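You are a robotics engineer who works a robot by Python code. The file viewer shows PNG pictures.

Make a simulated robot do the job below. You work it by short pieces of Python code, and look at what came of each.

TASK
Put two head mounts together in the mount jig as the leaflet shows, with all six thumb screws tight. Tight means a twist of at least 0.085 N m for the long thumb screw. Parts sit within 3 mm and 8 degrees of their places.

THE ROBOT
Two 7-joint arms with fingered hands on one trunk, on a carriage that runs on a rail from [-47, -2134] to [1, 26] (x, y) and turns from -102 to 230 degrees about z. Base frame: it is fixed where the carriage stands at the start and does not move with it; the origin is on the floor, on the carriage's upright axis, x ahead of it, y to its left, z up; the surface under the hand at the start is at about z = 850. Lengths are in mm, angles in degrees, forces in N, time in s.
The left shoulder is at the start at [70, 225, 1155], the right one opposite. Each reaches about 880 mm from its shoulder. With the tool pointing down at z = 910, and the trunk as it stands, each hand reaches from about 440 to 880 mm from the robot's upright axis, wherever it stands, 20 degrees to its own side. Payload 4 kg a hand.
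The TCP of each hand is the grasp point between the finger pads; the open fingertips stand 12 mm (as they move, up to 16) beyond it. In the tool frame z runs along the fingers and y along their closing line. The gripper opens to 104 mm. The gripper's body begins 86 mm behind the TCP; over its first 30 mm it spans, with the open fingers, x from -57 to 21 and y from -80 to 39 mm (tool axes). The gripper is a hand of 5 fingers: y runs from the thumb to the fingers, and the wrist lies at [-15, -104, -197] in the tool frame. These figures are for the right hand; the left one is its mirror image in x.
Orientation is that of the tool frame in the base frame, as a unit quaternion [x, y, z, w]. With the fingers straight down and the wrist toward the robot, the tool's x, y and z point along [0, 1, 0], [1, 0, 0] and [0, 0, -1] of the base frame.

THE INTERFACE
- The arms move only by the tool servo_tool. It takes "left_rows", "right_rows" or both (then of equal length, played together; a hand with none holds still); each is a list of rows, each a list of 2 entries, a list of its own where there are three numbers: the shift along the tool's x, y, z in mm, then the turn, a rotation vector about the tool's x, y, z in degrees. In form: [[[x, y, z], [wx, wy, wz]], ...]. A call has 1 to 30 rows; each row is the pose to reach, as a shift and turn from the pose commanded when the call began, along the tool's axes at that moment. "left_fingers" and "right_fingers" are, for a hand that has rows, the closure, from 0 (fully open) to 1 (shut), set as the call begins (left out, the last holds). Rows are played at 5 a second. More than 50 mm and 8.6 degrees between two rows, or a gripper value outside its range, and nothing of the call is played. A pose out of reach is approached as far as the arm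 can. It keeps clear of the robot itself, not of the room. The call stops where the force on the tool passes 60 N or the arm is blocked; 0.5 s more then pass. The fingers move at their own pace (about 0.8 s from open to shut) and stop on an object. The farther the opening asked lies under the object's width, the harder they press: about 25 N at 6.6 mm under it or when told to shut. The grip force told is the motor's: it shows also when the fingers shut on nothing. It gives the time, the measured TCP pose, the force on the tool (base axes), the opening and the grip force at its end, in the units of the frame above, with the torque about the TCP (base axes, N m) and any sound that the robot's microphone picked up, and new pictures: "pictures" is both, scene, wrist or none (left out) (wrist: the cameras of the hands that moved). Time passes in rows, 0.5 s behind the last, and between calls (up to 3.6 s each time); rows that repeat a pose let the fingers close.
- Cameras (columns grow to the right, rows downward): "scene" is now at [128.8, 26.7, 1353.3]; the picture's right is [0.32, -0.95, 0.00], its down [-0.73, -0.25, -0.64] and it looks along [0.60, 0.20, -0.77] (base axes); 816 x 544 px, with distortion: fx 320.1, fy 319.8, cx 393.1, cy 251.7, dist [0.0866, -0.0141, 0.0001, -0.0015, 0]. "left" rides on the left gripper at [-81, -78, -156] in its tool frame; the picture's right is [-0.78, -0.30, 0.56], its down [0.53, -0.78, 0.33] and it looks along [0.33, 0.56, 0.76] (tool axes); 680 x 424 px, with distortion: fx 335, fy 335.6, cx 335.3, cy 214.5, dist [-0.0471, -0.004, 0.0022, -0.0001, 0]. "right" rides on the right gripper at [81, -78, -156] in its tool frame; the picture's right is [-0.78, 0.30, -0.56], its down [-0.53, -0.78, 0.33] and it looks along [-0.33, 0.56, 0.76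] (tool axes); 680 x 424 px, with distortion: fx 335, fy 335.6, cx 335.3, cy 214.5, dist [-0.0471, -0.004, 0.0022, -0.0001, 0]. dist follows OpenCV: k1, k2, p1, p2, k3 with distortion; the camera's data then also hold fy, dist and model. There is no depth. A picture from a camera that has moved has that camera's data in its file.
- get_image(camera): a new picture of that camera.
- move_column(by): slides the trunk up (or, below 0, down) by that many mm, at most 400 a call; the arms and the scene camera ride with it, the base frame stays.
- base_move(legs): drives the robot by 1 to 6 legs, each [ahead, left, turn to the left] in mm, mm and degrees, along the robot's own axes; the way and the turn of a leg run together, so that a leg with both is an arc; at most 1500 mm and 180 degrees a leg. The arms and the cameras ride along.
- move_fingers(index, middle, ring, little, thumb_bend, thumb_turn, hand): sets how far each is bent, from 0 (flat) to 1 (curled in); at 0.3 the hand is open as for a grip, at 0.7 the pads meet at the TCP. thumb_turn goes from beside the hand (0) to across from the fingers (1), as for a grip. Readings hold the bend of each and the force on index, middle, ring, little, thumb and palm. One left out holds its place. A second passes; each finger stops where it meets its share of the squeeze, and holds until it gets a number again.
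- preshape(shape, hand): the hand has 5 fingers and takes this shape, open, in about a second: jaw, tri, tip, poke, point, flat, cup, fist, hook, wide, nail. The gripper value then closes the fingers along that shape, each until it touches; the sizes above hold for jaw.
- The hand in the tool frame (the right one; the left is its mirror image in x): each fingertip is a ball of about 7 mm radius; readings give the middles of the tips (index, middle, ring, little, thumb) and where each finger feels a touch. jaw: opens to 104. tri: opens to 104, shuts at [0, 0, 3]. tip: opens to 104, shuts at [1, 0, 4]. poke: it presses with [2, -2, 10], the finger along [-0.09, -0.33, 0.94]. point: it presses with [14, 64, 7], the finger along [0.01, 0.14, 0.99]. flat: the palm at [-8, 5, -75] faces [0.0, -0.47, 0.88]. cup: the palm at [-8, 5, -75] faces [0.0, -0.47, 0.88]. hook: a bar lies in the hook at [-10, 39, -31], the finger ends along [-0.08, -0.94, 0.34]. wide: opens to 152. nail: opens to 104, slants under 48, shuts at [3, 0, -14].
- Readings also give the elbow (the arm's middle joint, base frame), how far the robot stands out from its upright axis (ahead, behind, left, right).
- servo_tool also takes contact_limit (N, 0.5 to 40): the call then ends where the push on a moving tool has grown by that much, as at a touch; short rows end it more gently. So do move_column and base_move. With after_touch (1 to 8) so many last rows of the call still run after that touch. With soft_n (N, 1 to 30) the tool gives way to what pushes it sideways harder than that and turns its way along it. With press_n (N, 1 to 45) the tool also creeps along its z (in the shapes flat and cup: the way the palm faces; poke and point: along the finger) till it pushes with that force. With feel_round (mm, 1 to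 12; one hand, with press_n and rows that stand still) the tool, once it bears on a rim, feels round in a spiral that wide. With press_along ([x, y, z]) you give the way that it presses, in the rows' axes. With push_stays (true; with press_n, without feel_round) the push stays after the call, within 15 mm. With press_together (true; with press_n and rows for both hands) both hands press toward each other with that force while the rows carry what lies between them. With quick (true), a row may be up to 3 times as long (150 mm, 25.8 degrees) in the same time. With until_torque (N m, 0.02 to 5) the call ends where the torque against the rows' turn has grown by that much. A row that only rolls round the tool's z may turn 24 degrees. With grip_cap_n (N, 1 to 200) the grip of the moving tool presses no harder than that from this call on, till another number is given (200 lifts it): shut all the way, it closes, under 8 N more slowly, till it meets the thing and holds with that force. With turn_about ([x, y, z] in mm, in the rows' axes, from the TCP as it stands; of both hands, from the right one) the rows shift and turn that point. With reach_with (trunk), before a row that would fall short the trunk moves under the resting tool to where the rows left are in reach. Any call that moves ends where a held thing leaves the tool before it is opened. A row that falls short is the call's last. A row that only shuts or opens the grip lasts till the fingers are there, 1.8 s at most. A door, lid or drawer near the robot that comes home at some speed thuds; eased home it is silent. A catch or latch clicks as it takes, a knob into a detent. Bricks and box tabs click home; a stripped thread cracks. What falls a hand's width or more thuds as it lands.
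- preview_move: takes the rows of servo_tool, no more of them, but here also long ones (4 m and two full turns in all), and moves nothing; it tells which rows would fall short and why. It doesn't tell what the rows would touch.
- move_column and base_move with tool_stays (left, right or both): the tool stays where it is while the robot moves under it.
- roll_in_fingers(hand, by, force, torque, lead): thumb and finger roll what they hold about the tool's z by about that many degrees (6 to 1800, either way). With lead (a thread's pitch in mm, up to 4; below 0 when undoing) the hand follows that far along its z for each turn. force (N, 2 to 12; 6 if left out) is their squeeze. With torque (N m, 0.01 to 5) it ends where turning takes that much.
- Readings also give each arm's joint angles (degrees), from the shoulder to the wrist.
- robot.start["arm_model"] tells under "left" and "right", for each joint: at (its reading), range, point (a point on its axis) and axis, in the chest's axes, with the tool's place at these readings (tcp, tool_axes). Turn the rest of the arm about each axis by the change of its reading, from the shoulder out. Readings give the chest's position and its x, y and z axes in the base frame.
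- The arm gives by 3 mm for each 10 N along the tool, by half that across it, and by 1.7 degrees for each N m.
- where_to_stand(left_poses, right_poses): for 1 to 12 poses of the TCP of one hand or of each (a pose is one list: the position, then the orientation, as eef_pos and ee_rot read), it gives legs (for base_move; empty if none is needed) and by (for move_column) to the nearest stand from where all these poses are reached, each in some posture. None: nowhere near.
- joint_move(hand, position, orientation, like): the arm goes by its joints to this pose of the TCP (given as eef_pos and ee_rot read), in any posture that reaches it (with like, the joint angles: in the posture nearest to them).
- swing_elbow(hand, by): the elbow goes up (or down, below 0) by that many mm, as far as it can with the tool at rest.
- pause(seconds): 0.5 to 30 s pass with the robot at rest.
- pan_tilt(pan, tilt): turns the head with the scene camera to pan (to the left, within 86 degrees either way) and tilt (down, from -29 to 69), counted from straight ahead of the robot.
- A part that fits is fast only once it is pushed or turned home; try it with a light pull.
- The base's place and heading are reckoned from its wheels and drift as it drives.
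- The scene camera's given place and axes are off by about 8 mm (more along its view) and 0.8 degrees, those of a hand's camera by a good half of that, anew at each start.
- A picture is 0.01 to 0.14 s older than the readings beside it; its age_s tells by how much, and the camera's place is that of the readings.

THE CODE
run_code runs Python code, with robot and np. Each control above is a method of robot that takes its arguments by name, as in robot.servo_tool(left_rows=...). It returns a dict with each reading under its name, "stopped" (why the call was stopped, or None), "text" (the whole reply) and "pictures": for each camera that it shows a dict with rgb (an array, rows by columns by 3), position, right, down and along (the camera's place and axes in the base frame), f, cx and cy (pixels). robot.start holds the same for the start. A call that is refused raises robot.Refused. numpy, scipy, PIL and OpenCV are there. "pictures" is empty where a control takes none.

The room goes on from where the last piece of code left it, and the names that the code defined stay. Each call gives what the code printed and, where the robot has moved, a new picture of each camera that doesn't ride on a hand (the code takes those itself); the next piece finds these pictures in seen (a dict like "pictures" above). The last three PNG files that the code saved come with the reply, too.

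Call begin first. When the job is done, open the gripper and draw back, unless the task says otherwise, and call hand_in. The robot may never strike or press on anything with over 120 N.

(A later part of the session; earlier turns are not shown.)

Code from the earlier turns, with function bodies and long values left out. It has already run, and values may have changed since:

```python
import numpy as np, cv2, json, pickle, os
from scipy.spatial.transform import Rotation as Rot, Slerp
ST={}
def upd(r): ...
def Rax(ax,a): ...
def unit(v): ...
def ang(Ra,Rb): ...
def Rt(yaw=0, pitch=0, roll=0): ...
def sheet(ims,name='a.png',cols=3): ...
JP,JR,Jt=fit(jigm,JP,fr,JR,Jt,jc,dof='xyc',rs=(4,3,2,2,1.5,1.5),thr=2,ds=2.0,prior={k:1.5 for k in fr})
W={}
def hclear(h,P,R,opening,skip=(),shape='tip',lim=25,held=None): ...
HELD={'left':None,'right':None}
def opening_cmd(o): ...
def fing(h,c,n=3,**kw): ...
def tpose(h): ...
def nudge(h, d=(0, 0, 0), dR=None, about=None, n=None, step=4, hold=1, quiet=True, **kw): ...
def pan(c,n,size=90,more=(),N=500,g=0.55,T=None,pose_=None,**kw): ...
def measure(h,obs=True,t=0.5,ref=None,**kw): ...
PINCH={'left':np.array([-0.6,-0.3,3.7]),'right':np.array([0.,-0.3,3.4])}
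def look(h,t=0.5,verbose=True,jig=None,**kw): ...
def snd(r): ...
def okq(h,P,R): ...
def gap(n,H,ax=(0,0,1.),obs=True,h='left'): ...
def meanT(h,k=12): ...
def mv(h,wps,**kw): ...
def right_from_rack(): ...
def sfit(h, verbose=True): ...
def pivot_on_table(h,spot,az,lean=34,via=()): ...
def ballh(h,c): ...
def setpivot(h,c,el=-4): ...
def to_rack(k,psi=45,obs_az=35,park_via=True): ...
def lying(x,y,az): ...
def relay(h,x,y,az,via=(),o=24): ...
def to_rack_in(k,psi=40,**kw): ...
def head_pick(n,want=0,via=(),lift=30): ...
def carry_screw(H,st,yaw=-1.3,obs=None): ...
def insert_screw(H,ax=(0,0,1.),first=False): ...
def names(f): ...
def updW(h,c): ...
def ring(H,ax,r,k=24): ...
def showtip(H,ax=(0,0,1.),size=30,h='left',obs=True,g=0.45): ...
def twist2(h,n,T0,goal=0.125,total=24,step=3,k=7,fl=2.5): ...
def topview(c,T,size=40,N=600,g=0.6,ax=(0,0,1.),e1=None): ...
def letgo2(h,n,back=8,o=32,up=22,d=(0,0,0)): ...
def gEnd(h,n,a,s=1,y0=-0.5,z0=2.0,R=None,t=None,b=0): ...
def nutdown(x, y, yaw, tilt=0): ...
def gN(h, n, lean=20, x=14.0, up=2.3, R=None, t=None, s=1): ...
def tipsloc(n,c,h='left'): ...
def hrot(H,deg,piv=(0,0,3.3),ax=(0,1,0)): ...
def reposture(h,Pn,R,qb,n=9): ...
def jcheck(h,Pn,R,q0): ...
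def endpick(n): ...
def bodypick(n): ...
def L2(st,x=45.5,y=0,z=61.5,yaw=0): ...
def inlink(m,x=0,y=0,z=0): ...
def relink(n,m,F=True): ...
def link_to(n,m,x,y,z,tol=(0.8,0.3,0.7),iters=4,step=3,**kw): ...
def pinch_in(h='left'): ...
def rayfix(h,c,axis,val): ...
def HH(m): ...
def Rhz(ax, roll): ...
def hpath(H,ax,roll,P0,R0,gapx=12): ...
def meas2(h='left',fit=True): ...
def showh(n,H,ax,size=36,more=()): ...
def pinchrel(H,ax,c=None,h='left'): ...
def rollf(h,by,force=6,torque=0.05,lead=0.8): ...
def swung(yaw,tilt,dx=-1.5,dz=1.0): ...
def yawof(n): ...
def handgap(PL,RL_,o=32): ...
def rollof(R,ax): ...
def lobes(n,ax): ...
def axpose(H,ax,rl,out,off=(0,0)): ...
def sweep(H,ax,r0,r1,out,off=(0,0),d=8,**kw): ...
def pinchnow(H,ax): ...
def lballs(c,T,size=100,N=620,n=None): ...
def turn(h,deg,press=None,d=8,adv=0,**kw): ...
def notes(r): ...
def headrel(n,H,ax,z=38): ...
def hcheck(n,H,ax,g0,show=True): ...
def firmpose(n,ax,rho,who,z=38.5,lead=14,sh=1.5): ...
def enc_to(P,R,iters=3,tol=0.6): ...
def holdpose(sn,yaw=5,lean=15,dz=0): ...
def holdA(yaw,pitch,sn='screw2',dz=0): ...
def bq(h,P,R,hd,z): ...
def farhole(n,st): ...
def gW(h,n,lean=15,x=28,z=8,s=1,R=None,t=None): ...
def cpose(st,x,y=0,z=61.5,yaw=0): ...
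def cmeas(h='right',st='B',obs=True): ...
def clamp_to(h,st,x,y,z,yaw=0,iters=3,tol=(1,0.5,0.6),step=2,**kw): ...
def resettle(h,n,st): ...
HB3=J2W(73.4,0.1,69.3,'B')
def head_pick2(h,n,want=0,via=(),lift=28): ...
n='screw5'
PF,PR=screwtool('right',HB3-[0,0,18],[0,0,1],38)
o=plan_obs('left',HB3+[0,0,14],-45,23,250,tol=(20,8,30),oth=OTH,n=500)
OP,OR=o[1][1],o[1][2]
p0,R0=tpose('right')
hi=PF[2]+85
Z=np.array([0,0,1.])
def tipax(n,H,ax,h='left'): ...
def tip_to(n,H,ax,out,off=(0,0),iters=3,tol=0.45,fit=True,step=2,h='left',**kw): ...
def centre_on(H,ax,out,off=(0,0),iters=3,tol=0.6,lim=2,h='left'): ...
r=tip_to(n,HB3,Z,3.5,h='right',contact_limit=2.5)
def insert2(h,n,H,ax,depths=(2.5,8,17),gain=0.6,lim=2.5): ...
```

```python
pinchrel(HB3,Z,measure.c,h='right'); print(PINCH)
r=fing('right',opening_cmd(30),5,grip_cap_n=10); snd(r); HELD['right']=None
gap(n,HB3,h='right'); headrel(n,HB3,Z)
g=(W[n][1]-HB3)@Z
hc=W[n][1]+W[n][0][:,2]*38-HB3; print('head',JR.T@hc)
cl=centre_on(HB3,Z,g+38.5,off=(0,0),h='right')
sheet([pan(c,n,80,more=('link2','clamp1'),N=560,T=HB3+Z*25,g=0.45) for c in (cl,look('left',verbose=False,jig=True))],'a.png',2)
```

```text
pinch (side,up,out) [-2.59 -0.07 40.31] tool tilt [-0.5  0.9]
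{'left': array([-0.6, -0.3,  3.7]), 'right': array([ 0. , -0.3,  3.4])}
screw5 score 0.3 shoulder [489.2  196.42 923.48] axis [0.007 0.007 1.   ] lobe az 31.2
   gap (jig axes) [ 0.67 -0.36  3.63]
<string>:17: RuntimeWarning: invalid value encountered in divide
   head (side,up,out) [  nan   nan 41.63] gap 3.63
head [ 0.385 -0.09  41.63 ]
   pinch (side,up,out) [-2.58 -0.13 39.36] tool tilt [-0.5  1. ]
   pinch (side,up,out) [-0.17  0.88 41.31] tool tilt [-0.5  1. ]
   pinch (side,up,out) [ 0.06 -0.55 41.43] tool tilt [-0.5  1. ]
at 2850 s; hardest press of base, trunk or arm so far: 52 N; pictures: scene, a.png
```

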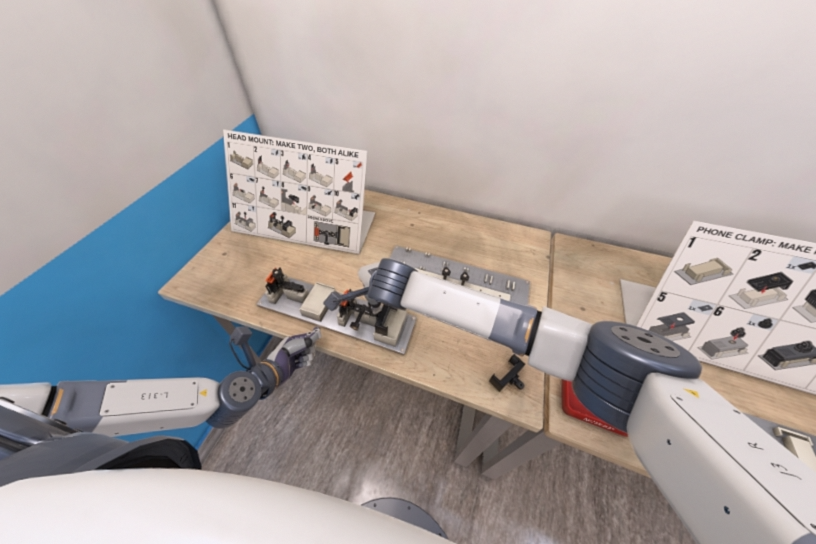

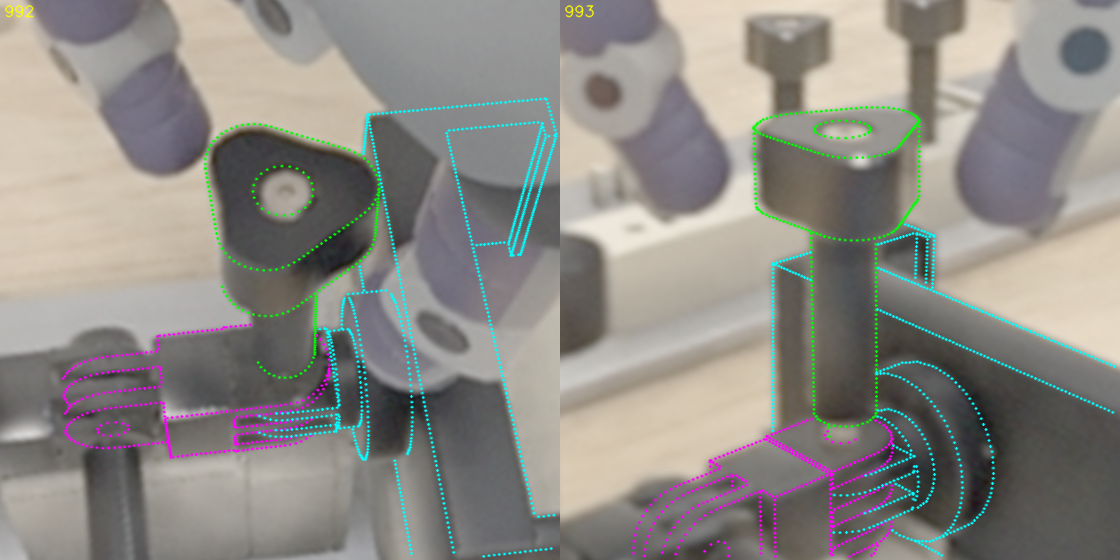

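```python
def headrel(n,H,ax,z=38):
    R,t=W[n]; e1=unit(np.cross([0,0,1.],ax)) if abs(ax[2])<0.7 else JR[:,0]; B=np.c_[e1,np.cross(ax,e1),ax]
    d=B.T@(t+R[:,2]*z-H); print('   head (side,up,out)',d.round(2),'gap %.2f'%((t-H)@ax)); return d
def vcheck(h,n,H,more=(),size=80):
    gap(n,H,h=h); d=headrel(n,H,Z); pinchrel(H,Z,measure.c,h=h)
    sheet([pan(c,n,size,more=more,N=560,T=H+Z*25,g=0.45) for c in (measure.c,measure.co)],'a.png',2); return d
r=rollf('right',360); notes(r)
vcheck('right',n,HB3,('link2','clamp1'))
```

```text
time: 2871.1 | right_eef_pos: [488.9, 197.8, 964.7] | right_mean force: [0.05, 0.09, -0.04] | right_opening: 23.5 | right_joint angles: [55.9, -3.5, -91.6, 74.0, 28.7, -57.0, 53.2] | fingers rolled: 360.0 | strokes: 9
screw5 score 0.24 shoulder [489.06 196.11 922.63] axis [-0.012 -0.004  1.   ] lobe az 65.8
   gap (jig axes) [ 0.98 -0.48  2.79]
   head (side,up,out) [ 1.15 -0.94 40.79] gap 2.79
   pinch (side,up,out) [-0.05 -0.65 40.8 ] tool tilt [-0.5  1. ]
at 2872 s; hardest press of base, trunk or arm so far: 52 N; pictures: scene, a.png
```

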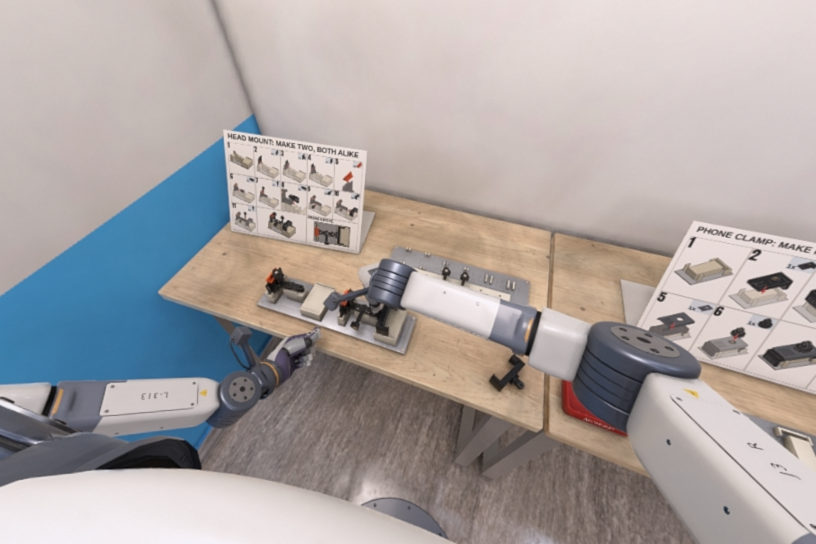

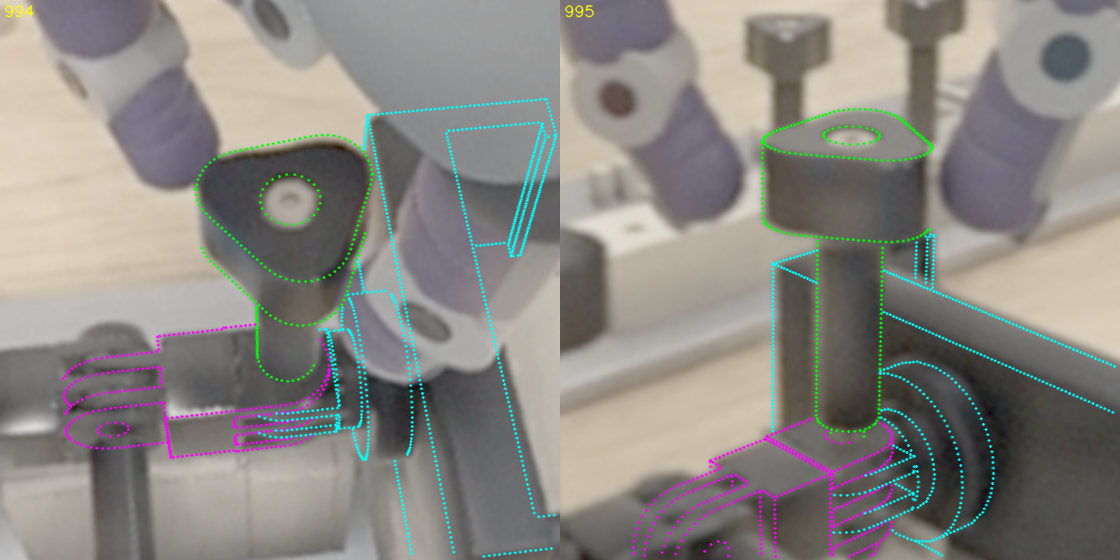

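```python
cl=centre_on(HB3,Z,40.5,off=(0.9,-0.7),h='right',tol=0.7,iters=2)
r=rollf('right',720); notes(r)
vcheck('right',n,HB3,('link2','clamp1'))
```

```text
pinch (side,up,out) [-0.04 -0.63 40.9 ] tool tilt [-0.5  1. ]
   pinch (side,up,out) [ 1.21 -1.26 40.73] tool tilt [-0.5  1. ]
time: 2909.5 | right_eef_pos: [488.7, 196.4, 961.5] | right_mean force: [-0.06, 0.15, -0.09] | right_opening: 18.3 | right_joint angles: [55.7, -3.3, -91.6, 74.1, 28.4, -56.9, 53.2] | fingers rolled: 725.0 | strokes: 17
screw5 score 0.24 shoulder [488.58 196.03 921.72] axis [-0.026  0.003  1.   ] lobe az 99.2
   gap (jig axes) [ 1.08 -0.97  1.88]
   head (side,up,out) [ 1.01 -1.97 39.87] gap 1.88
   pinch (side,up,out) [ 1.12 -1.17 38.77] tool tilt [-0.5  0.9]
at 2910 s; hardest press of base, trunk or arm so far: 52 N; pictures: scene, a.png
```

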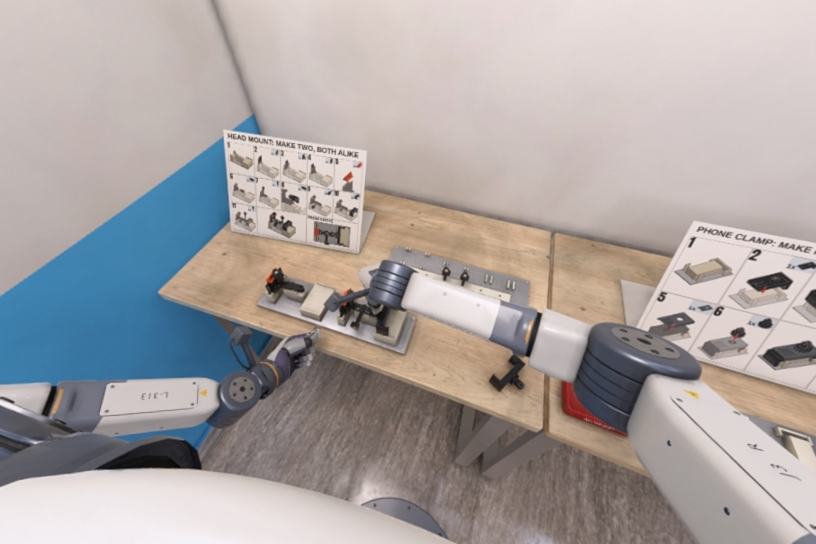

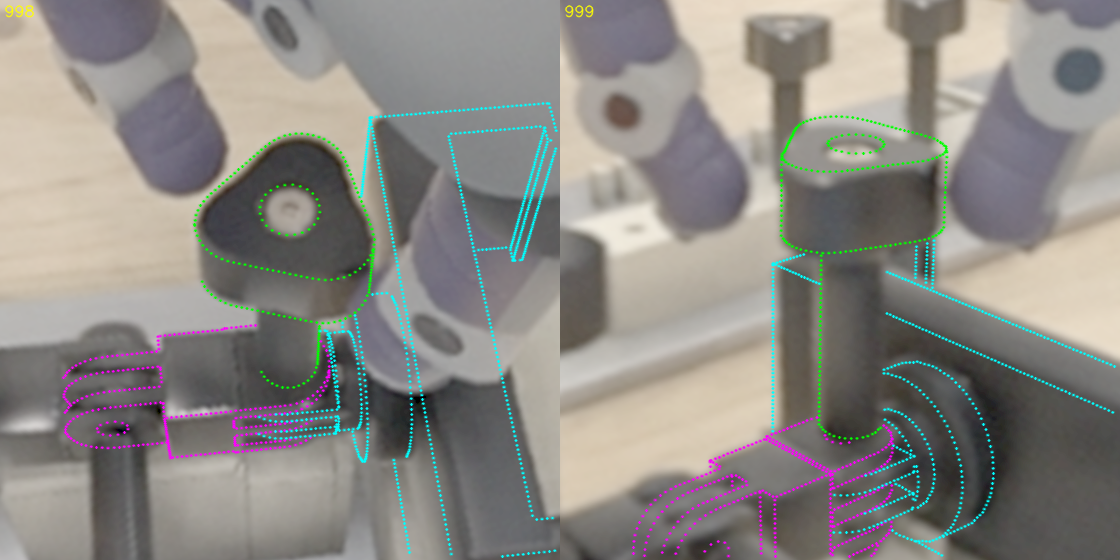

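```python
r=rollf('right',720); notes(r); print(r['text'].split('\n')[0:3])
vcheck('right',n,HB3,('link2','clamp1'))
```

```text
time: 2922.8 | right_eef_pos: [489.0, 195.2, 960.9] | right_mean force: [0.22, 0.2, -0.02] | right_opening: 21.3 | right_joint angles: [55.7, -3.2, -91.6, 74.1, 28.5, -56.5, 53.0] | fingers rolled: 206.0 | strokes: 5 | stopped: the twist at the wrist rose to the torque asked for
   !! ['stopped: the twist at the wrist rose to the torque asked for']
['time: 2922.8', 'left_eef_pos: [398.5, 277.1, 901.7]', 'left_ee_rot: [0.047, 0.787, -0.424, 0.445]']
screw5 score 0.22 shoulder [488.35 195.7  920.45] axis [-0.002 -0.008  1.   ] lobe az 51.4
   gap (jig axes) [ 1.41 -1.19  0.61]
   head (side,up,out) [ 1.7  -1.25 38.6 ] gap 0.61
   pinch (side,up,out) [ 1.35 -0.78 38.42] tool tilt [-0.4  1. ]
at 2923 s; hardest press of base, trunk or arm so far: 52 N; pictures: scene, a.png
```

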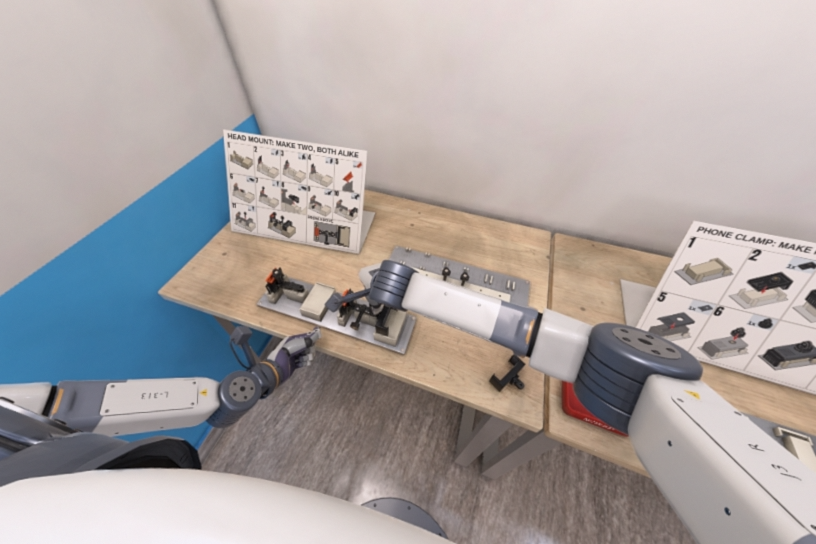

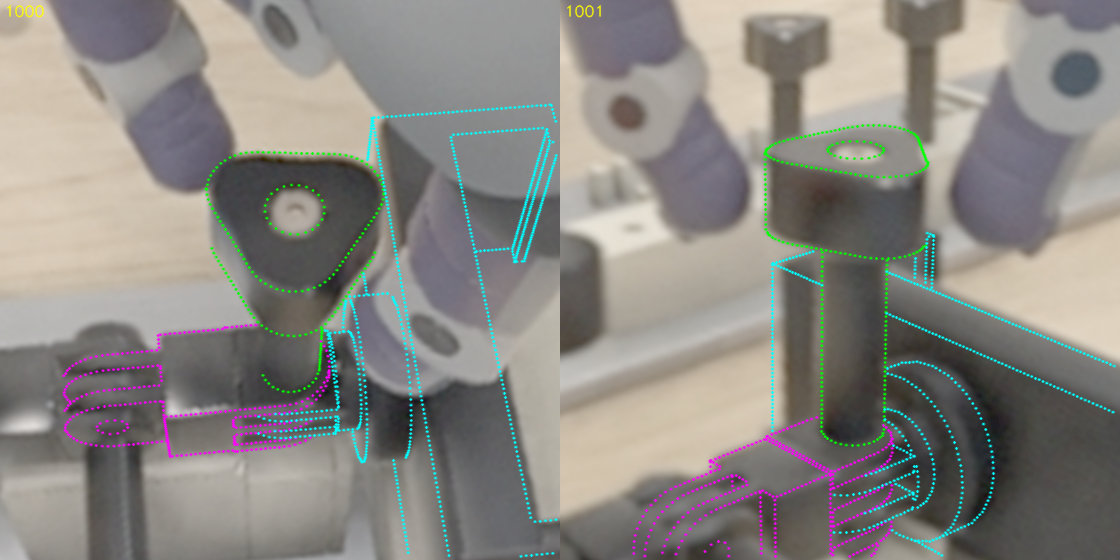

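```python
def vfirm_pose(h,n,yaw,who='index',z=39,sh=1.5):
    R=Rt(yaw); Rs,ts=W[n]; hd=ts+Rs[:,2]*z
    return hd+R[:,0]*(sh if who=='index' else -sh)-R@PINCH[h],R
def lobeaz(n): R=W[n][0]; return np.degrees(np.arctan2(R[1,0],R[0,0]))%120
h='right'
r=fing(h,opening_cmd(30),5,grip_cap_n=10)
yaw=lobeaz(n)+14; GP,GR=vfirm_pose(h,n,yaw); print(yaw,okq(h,GP,GR),hclear(h,GP,GR,30,skip=(n,))[:3])
p,R=tpose(h); 
r=nudge(h,(0,0,0),GR@R.T,about=p+R@PINCH[h],n=6,contact_limit=3); notes(r)
gap(n,HB3,h=h); headrel(n,HB3,Z)
yaw=lobeaz(n)+14; GP,GR=vfirm_pose(h,n,yaw); print(yaw)
off=JR.T@(GP+GR@PINCH[h]-HB3); print('want',off.round(2))
cl=centre_on(HB3,Z,off[2],off=off[:2],h=h,tol=0.6,iters=3)
print('yaw now',np.degrees(np.arctan2(cl['tR'][1,1],cl['tR'][0,1])))
sheet([pan(c,n,80,more=('link2','screw1'),N=560,T=HB3+Z*25,g=0.45) for c in (cl,look('left',verbose=False,jig=True))],'a.png',2)
```

```text
65.38583563567951 (22, [56, -1, -89, 71, 50, -44, 12]) [(11.0, 'index', 'screw1'), (11.0, 'index2', 'screw1'), (20.3, 'thumb', 'clamp1')]
screw5 score 0.26 shoulder [488.32 195.42 920.38] axis [-0.003 -0.002  1.   ] lobe az 48.3
   gap (jig axes) [ 1.7  -1.21  0.54]
   head (side,up,out) [ 1.79 -1.32 38.54] gap 0.54
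62.33582918626796
want [ 1.12 -2.67 39.54]
   pinch (side,up,out) [ 1.49 -0.69 39.68] tool tilt [0.1 0.5]
   pinch (side,up,out) [ 1.19 -3.06 38.64] tool tilt [0.1 0.4]
yaw now 65.08726439668945
at 2934 s; hardest press of base, trunk or arm so far: 52 N; pictures: scene, a.png
```

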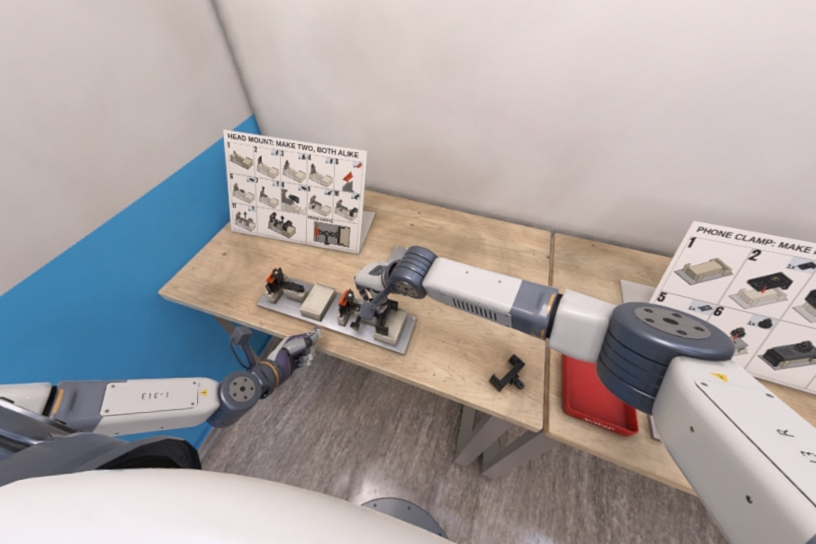

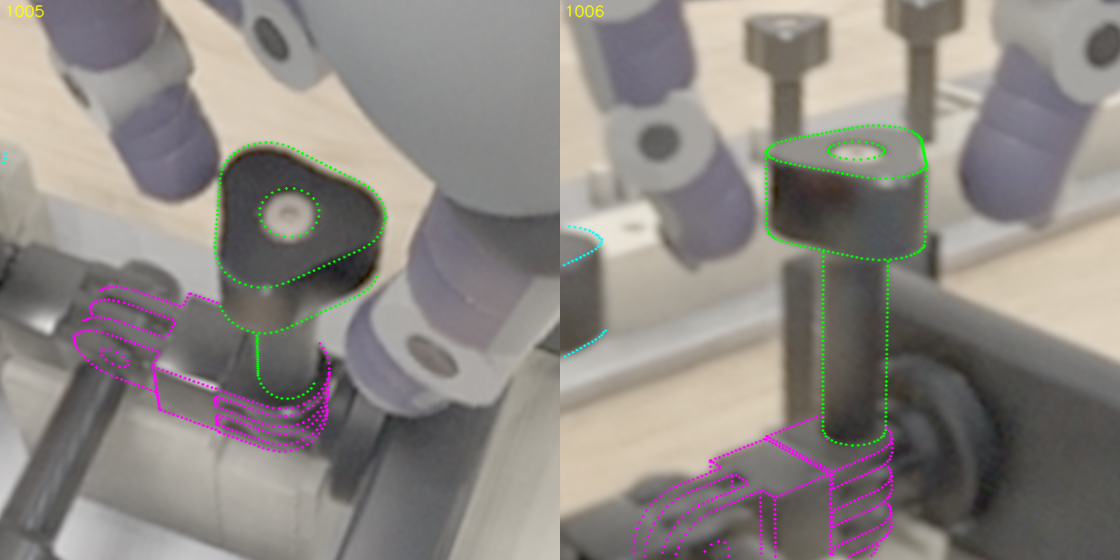

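```python
T0=meanT(h,10); print(T0[0].round(3),T0[1].round(2))
r=fing(h,opening_cmd(14),8,grip_cap_n=22); snd(r); print(ST[h+'_finger forces'],ST[h+'_opening'],ST[h+'_mean force'],[ST[h+'_fingertips'][i] for i in (0,4)])
T,F,_=meanT(h,5); print((T-T0[0]).round(3),(F-T0[1]).round(2))
tq,done=twist2(h,n,T0,goal=0.125,total=27,k=5,fl=4.5)
T,F,s=meanT(h,12); print('held',(T-T0[0]).round(3),(F-T0[1]).round(2),s.round(3))
cl=look(h,verbose=False); co=look('left',verbose=False,jig=True)
sheet([pan(c,n,110,more=('link2','screw1','clamp1'),N=560,T=HB3+Z*15,g=0.45) for c in (cl,co)],'a.png',2)
```

```text
[ 0.009  0.009 -0.007] [-0.04  0.   -0.12]
[8.0, 0.1, 0.0, 0.0, 7.6, 0.0] 16.4 [0.11, 0.34, 0.05] [[0.2, 13.6, 3.4], [-0.2, -16.9, 3.0]]
[ 0.009 -0.019  0.011] [-0.02  0.36  0.28]
   turned 3 torque 0.017 F [-0.3  0.4  0.1] ff [8.1, 7.9] open 15.5 tips [[-0.3, 14.1, 3.3], [0.7, -17.1, 2.6]]
   turned 6 torque 0.011 F [-0.1  0.1 -0. ] ff [2.4, 1.9] open 14.8 tips [[-0.3, 14.7, 4.6], [-0.1, -17.6, 3.2]]
   turned 9 torque 0.025 F [0.2 0.7 0.4] ff [7.7, 7.3] open 14.1 tips [[0.6, 13.8, 4.1], [0.6, -16.4, 3.4]]
   turned 12 torque 0.031 F [-0.1  0.4  0.2] ff [4.0, 3.5] open 15.9 tips [[1.3, 14.2, 4.5], [1.2, -16.8, 2.5]]
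   turned 15 torque 0.045 F [-0.1  0.4  0.4] ff [2.6, 1.8] open 16.2 tips [[-1.3, 13.9, 3.4], [-0.4, -18.3, 2.7]]
   turned 18 torque 0.053 F [-0.5  2.   1.2] ff [7.0, 5.5] open 14.6 tips [[0.8, 15.2, 4.3], [0.1, -17.1, 3.6]]
   turned 21 torque 0.069 F [-0.6  2.1  1.7] ff [4.9, 3.0] open 13.7 tips [[1.3, 13.4, 5.1], [-0.1, -17.3, 3.4]]
   turned 24 torque 0.063 F [-1.1  2.4  0.7] ff [5.5, 4.3] open 15.7 tips [[1.1, 13.7, 4.1], [0.7, -16.5, 2.5]]
   turned 27 torque 0.057 F [-1.1  2.4  1.9] ff [3.8, 2.4] open 15.2 tips [[0.0, 14.1, 3.3], [1.4, -17.4, 3.3]]
held [ 0.006 -0.021  0.03 ] [-1.14  2.35  1.27] [0.007 0.006 0.004]
at 2982 s; hardest press of base, trunk or arm so far: 52 N; pictures: scene, a.png
```

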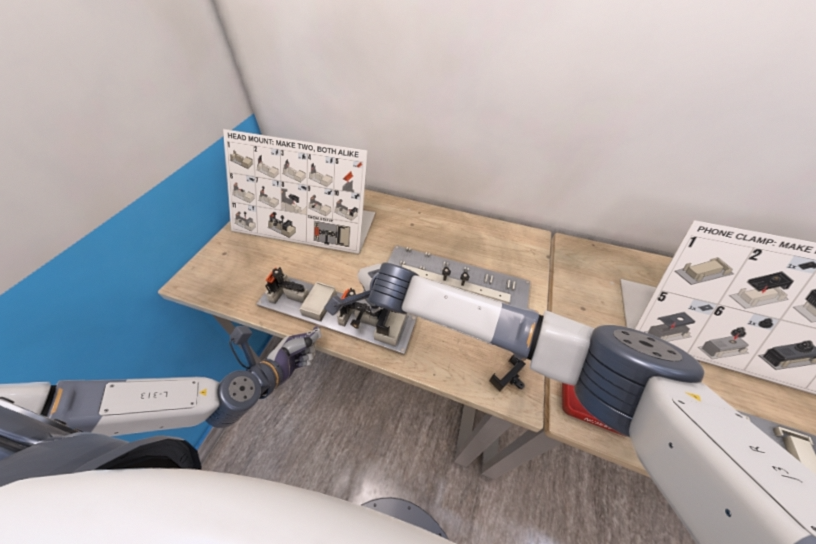

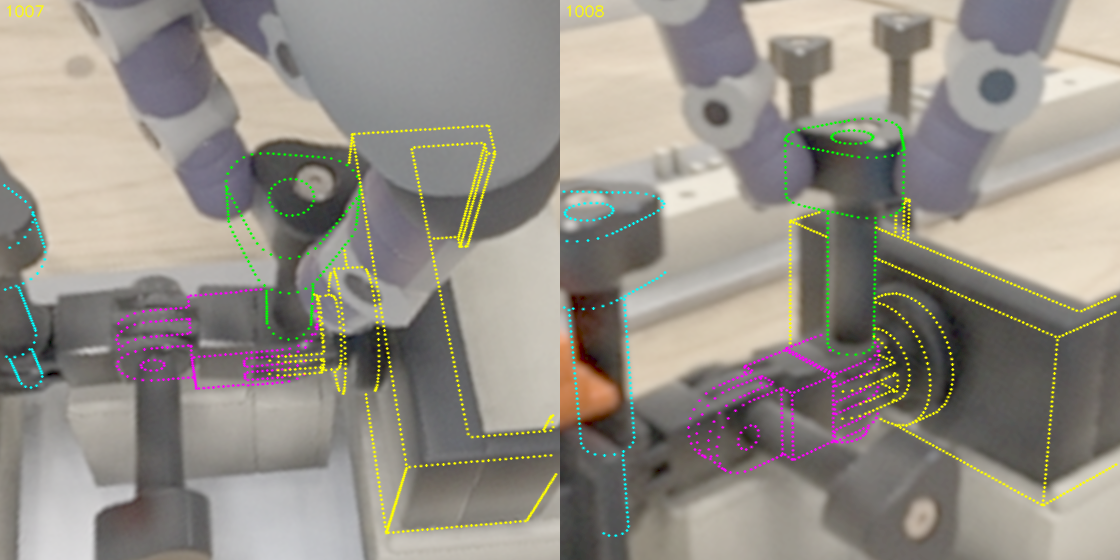

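```python
r=fing(h,opening_cmd(14),3,grip_cap_n=4); print(ST[h+'_finger forces'],ST[h+'_mean force'])
r=fing(h,opening_cmd(22),4,grip_cap_n=4); snd(r); print(ST[h+'_finger forces'],ST[h+'_mean force'])
r=fing(h,opening_cmd(32),4,grip_cap_n=10); snd(r); print(ST[h+'_finger forces'],ST[h+'_mean force'])
gap(n,HB3,h=h); headrel(n,HB3,Z); pinchrel(HB3,Z,measure.c,h=h)
sheet([pan(c,n,130,more=('link2','link4','screw1','screw6','clamp1','base2','latch1'),N=620,T=HB3+JR@[-25,0,10],g=0.45) for c in (measure.c,measure.co)],'a.png',2)
```

```text
[3.0, 0.0, 0.1, 0.0, 2.0, 0.0] [-1.38, 2.25, 1.11]
[0.5, 0.1, 0.1, 0.0, 0.4, 0.0] [-0.25, 1.12, 0.31]
[0.1, 0.1, 0.0, 0.0, 0.1, 0.1] [-0.36, -0.02, -0.31]
screw5 score 0.34 shoulder [488.41 195.19 920.37] axis [0.011 0.006 1.   ] lobe az 48.9
   gap (jig axes) [ 1.92 -1.12  0.52]
   head (side,up,out) [ 1.69 -0.69 38.52] gap 0.52
   pinch (side,up,out) [ 0.36 -2.62 38.12] tool tilt [0.2 0. ]
at 2987 s; hardest press of base, trunk or arm so far: 52 N; pictures: scene, a.png
```

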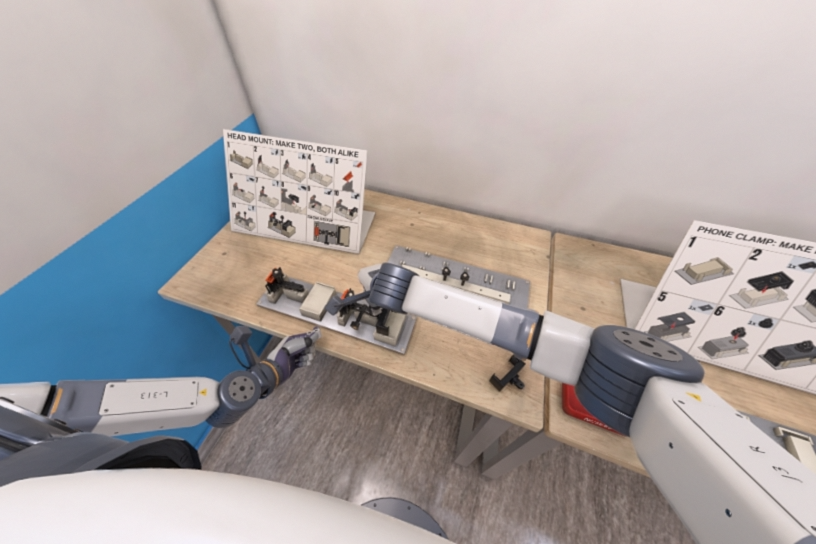

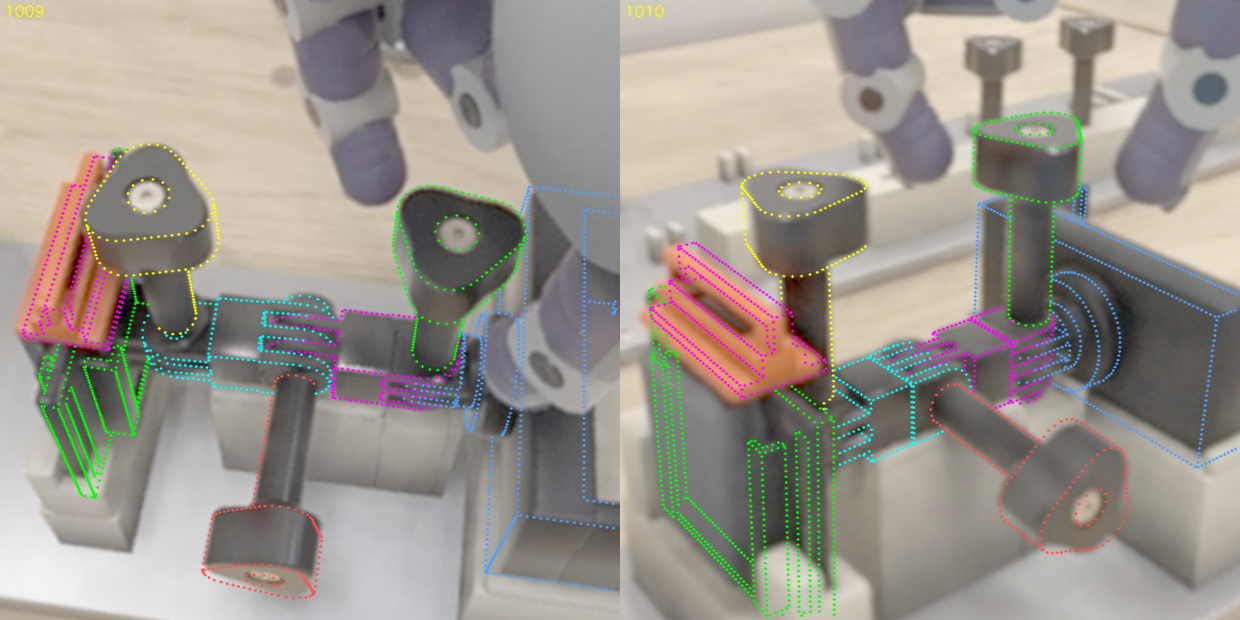

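```python
def vfirm_go(h,n,H,lead=9,sh=1.8,z=39,who='index',base=None):
    az=lobeaz(n); p,R=tpose(h); y0=np.degrees(np.arctan2(R[1,1],R[0,1]))
    cand=[az+120*k+(0 if who=='index' else 180)+lead for k in range(-4,4)]; ref=y0 if base is None else base
    yaw=min(cand,key=lambda a:abs(a-ref)); GP,GR=vfirm_pose(h,n,yaw,who,z,sh); print('yaw',round(yaw,1),okq(h,GP,GR),hclear(h,GP,GR,30,skip=(n,))[:2])
    # turn about the head's axis, with the pinch first centred on it
    Rs,ts=W[n]; off=JR.T@(ts+Rs[:,2]*z-H); centre_on(H,Z,off[2],off=off[:2],h=h,tol=1.2,iters=1)
    p,R=tpose(h); a=ang(R,GR)
    if a>1: r=nudge(h,(0,0,0),GR@R.T,about=p+R@PINCH[h],n=int(a/5)+1,contact_limit=3); notes(r)
    off=JR.T@(GP+GR@PINCH[h]-H); print('want',off.round(2))
    cl=centre_on(H,Z,off[2],off=off[:2],h=h,tol=0.6,iters=3)
    print('yaw now',round(np.degrees(np.arctan2(cl['tR'][1,1],cl['tR'][0,1])),1)); return cl
def twist3(h,n,T0,goal=0.125,total=27,step=3,k=5,fl=4.0,follow=1.0):
    ax=W[n][0][:,2]; done=0; best=0; tq=0; F0=T0[1]; lat=np.zeros(3)
    while done<total:
        st=step if tq<goal-0.035 else 2
        P,R=tpose(h); L=np.linalg.norm(lat); d=lat/L*min(1.5,follow*L) if L>0.8 else np.zeros(3)
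        r=nudge(h,d,Rax(ax,-st),about=P+R@PINCH[h],n=1,hold=1); snd(r); notes(r); done+=st
        T,F,_=meanT(h,k); T=T-T0[0]; F=F-F0
        tq=float(T@ax); lat=F-ax*(F@ax)
        print('   turned %.0f torque %.3f F %s ff %s open %.1f tips %s'%(done,tq,F.round(1),[ST[h+'_finger forces'][i] for i in (0,4)],ST[h+'_opening'],[ST[h+'_fingertips'][i] for i in (0,4)]))
        best=max(best,tq)
        if tq>=goal or r['stopped']: break
        if np.linalg.norm(lat)>fl or tq<best-0.04: print('   slip/side force'); break
    return tq,done
cl=vfirm_go(h,n,HB3)
T0=meanT(h,10); print(T0[0].round(3),T0[1].round(2))
r=fing(h,opening_cmd(11),8,grip_cap_n=14); snd(r); print(ST[h+'_finger forces'],ST[h+'_opening'],ST[h+'_mean force'],[ST[h+'_fingertips'][i] for i in (0,4)])
T,F,_=meanT(h,5); print((T-T0[0]).round(3),(F-T0[1]).round(2))
cl=look(h,verbose=False); co=look('left',verbose=False,jig=True)
sheet([pan(c,n,80,more=('link2','screw1'),N=560,T=HB3+Z*25,g=0.45) for c in (cl,co)],'a.png',2)
```

```text
yaw 57.9 (22, [55, -1, -88, 73, 42, -47, 24]) [(13.9, 'index', 'screw1'), (13.9, 'index2', 'screw1')]
   pinch (side,up,out) [ 0.36 -2.6  38.11] tool tilt [0.2 0. ]
   pinch (side,up,out) [ 2.37 -1.83 39.07] tool tilt [0.2 0. ]
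want [ 0.77 -2.23 39.52]
   pinch (side,up,out) [ 1.94 -0.32 40.24] tool tilt [ 0.1 -0. ]
   pinch (side,up,out) [ 0.26 -2.48 39.18] tool tilt [0.1 0. ]
yaw now 57.9
[-0.016  0.007 -0.002] [-0.16  0.09 -0.07]
[9.9, 0.0, 0.0, 0.0, 10.0, 0.0] 16.7 [-0.06, 0.15, 0.0] [[1.4, 15.2, 4.3], [0.7, -15.0, 2.5]]
[0.006 0.009 0.034] [-0.04  0.05 -0.25]
at 3002 s; hardest press of base, trunk or arm so far: 52 N; pictures: scene, a.png
```

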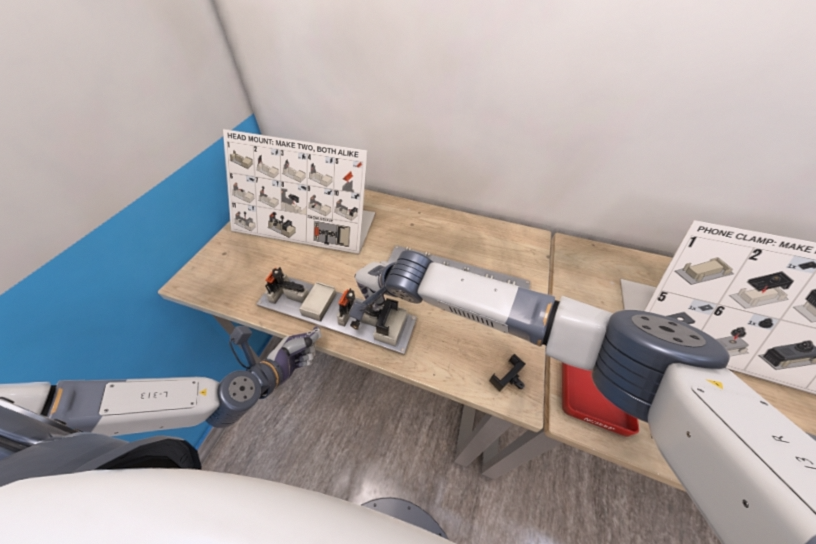

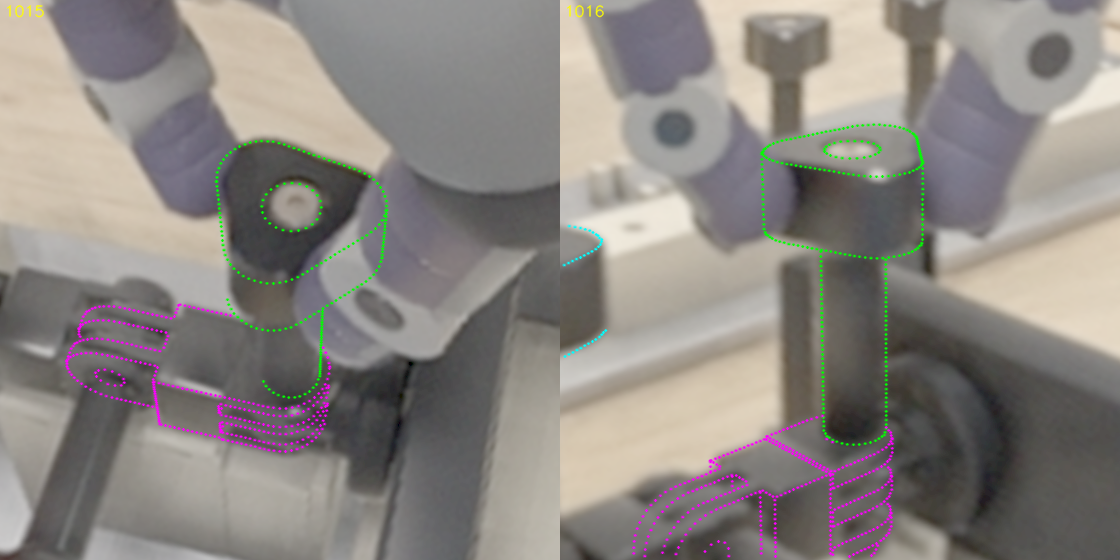

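```python
r=fing(h,opening_cmd(9),6,grip_cap_n=18); snd(r); print(ST[h+'_finger forces'],ST[h+'_opening'],ST[h+'_mean force'],ST[h+'_grip_force'],[ST[h+'_fingertips'][i] for i in (0,4)])
T,F,_=meanT(h,5); print((T-T0[0]).round(3),(F-T0[1]).round(2))
tq,done=twist3(h,n,T0,goal=0.125,total=12)
cl=look(h,verbose=False); co=look('left',verbose=False,jig=True)
sheet([pan(c,n,80,more=('link2','screw1'),N=560,T=HB3+Z*25,g=0.45) for c in (cl,co)],'a.png',2)
```

```text
[15.2, 0.1, 0.0, 0.1, 15.6, 0.0] 16.8 [-0.02, 0.03, 0.18] 17.7 [[0.6, 14.6, 2.6], [0.5, -14.4, 3.2]]
[ 0.024 -0.015  0.008] [ 0.02 -0.21  0.01]
   turned 3 torque 0.026 F [ 0.1 -0.2  0.3] ff [16.5, 16.6] open 17.0 tips [[0.0, 15.4, 2.8], [-0.1, -14.1, 1.7]]
   turned 6 torque 0.072 F [-0.3  0.1  0.2] ff [16.4, 15.9] open 16.7 tips [[0.0, 15.4, 2.8], [0.2, -14.3, 1.9]]
   turned 9 torque 0.096 F [-0.1  0.2 -0.1] ff [16.5, 15.8] open 16.7 tips [[0.0, 15.4, 2.8], [0.2, -14.3, 1.9]]
   turned 11 torque 0.091 F [0.2 0.3 0.3] ff [16.9, 15.4] open 17.1 tips [[0.0, 15.4, 2.8], [1.0, -13.9, 1.5]]
   turned 13 torque 0.123 F [0.3 0.4 0.7] ff [16.9, 15.4] open 17.1 tips [[0.0, 15.4, 2.8], [1.3, -14.0, 2.5]]
at 3023 s; hardest press of base, trunk or arm so far: 52 N; pictures: scene, a.png
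```

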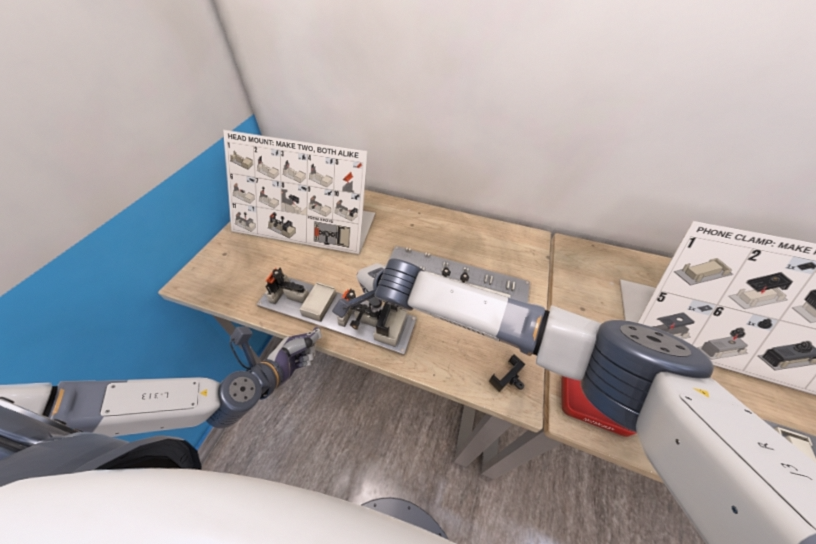

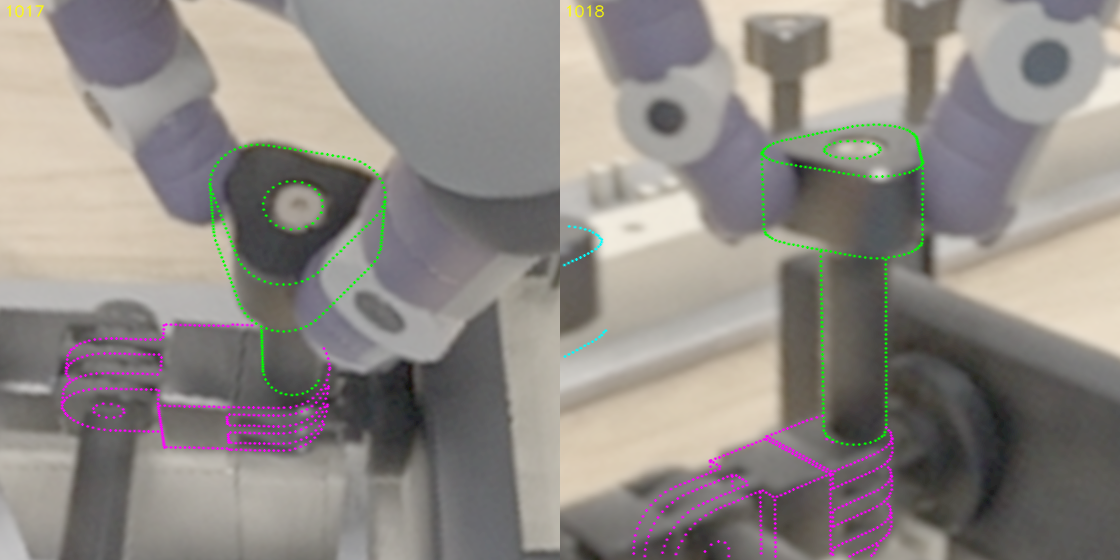

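```python
T,F,s=meanT(h,14); print('held',(T-T0[0]).round(3),(F-T0[1]).round(2),s.round(3))
if (T-T0[0])[2]<0.122:
    tq,done=twist3(h,n,T0,goal=0.128,total=4,step=2)
    T,F,s=meanT(h,14); print('held',(T-T0[0]).round(3),(F-T0[1]).round(2),s.round(3))
```

```text
held [ 0.044 -0.039  0.096] [0.36 0.04 0.17] [0.004 0.004 0.005]
   turned 2 torque 0.120 F [0.6 0.8 0.3] ff [17.4, 15.4] open 17.1 tips [[0.0, 15.4, 2.8], [0.9, -14.2, 2.7]]
   turned 4 torque 0.122 F [0.4 0.2 0.6] ff [17.2, 16.1] open 17.2 tips [[0.0, 15.4, 2.8], [1.0, -14.4, 2.2]]
held [ 0.027 -0.003  0.126] [ 0.05 -0.16  0.3 ] [0.006 0.006 0.005]
at 3044 s; hardest press of base, trunk or arm so far: 52 N; pictures: scene
```

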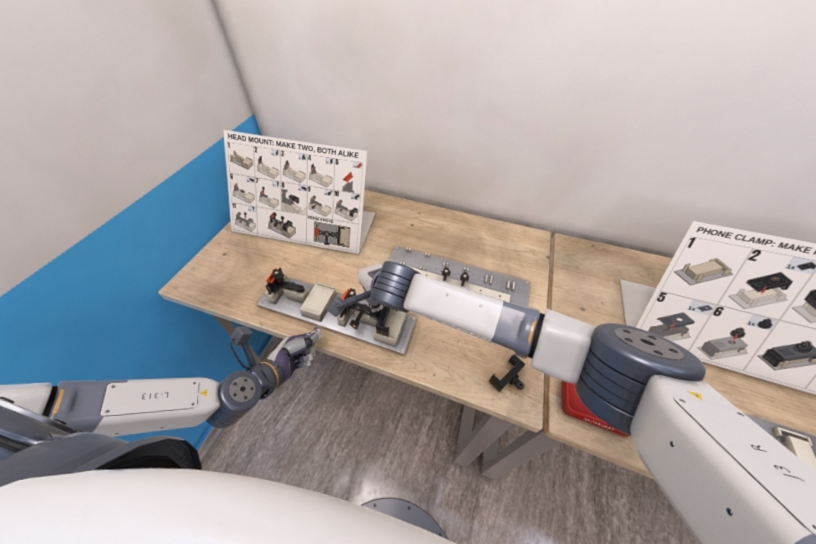

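```python
P,R=tpose(h)
r=nudge(h,(0,0,0),Rax(Z,8),about=P+R@PINCH[h],n=3,hold=1); snd(r)
T,F,s=meanT(h,5); print('left over',(T-T0[0]).round(3),(F-T0[1]).round(2))
r=fing(h,opening_cmd(14),3,grip_cap_n=6)
r=fing(h,opening_cmd(32),5,grip_cap_n=10); snd(r); HELD[h]=None
T1=meanT(h,10); print('free again',(T1[0]-T0[0]).round(3))
r=nudge(h,Z*28,step=6); snd(r)
gap(n,HB3,h=h); headrel(n,HB3,Z)
sheet([pan(c,n,150,more=('link2','link4','screw1','screw6','clamp1','base2','latch1'),N=620,T=HB3+JR@[-10,0,10],g=0.45) for c in (measure.c,measure.co)],'a.png',2)
```

```text
left over [ 0.018 -0.019  0.03 ] [ 0.08 -0.07  0.19]
free again [ 0.012 -0.008  0.009]
screw5 score 0.24 shoulder [488.55 195.03 920.39] axis [ 0.021 -0.006  1.   ] lobe az 40.1
   gap (jig axes) [ 2.07 -0.97  0.55]
   head (side,up,out) [ 2.27 -0.17 38.54] gap 0.55
at 3057 s; hardest press of base, trunk or arm so far: 52 N; pictures: scene, a.png
```

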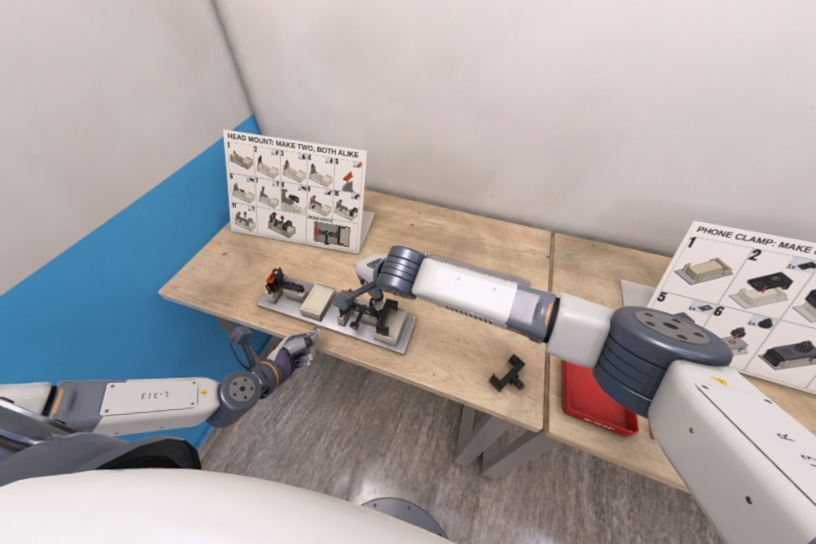

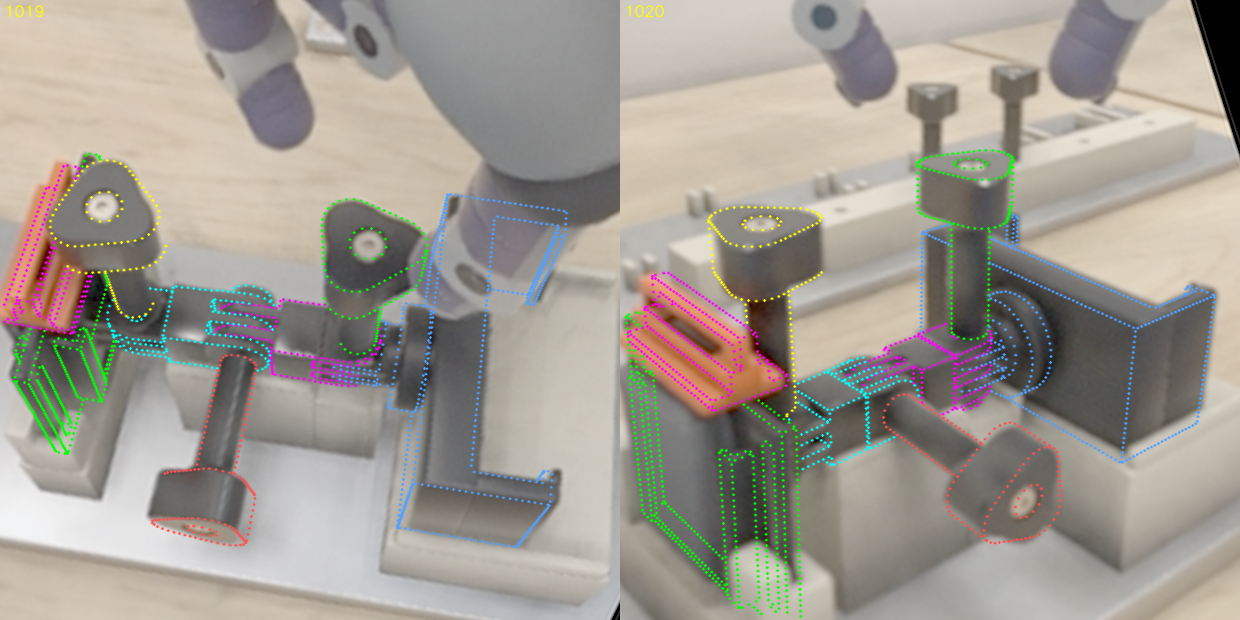

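```python
p,R=tpose('right')
mv('right',[(p+[0,0,50],R),(np.array([500,0,1080.]),Rt(25,10)),(np.array([480,-200,1090.]),Rt(10,15))],step=25)
p,R=tpose('left')
mv('left',[(p+[-10,25,70],R),(np.array([425,335,1040.]),R)],step=20)
print(ST['head pan, tilt'])
r=robot.pan_tilt(pan=70,tilt=35); upd(r); cS=r['pictures']['scene']
from PIL import Image
Image.fromarray(cS['rgb']).save('a.png'); print({k:np.round(v,3) for k,v in cS.items() if k not in('rgb','model') and not isinstance(v,str)})
print(ST['stands out'])
```

```text
path: near [] margin 12 q [35, 63, -63, 132, 11, -61, 67] 
  path: near [] margin 23 q [11, 87, -68, 121, -45, -30, -126] 
[18.7, 50.6]
{'position': array([  83.1,   90.8, 1630.6]), 'right': array([ 0.94 , -0.342,  0.   ]), 'down': array([-0.197, -0.54 , -0.818]), 'along': array([ 0.28 ,  0.769, -0.575]), 'f': np.float64(320.1), 'cx': np.float64(393.1), 'cy': np.float64(251.7), 'fy': np.float64(319.8), 'dist': array([ 0.087, -0.014,  0.   , -0.002,  0.   ]), 'age_s': np.float64(0.031)}
[520.0, 228.0, 631.0, 2356.0]
at 3067 s; hardest press of base, trunk or arm so far: 52 N; pictures: scene, a.png
```

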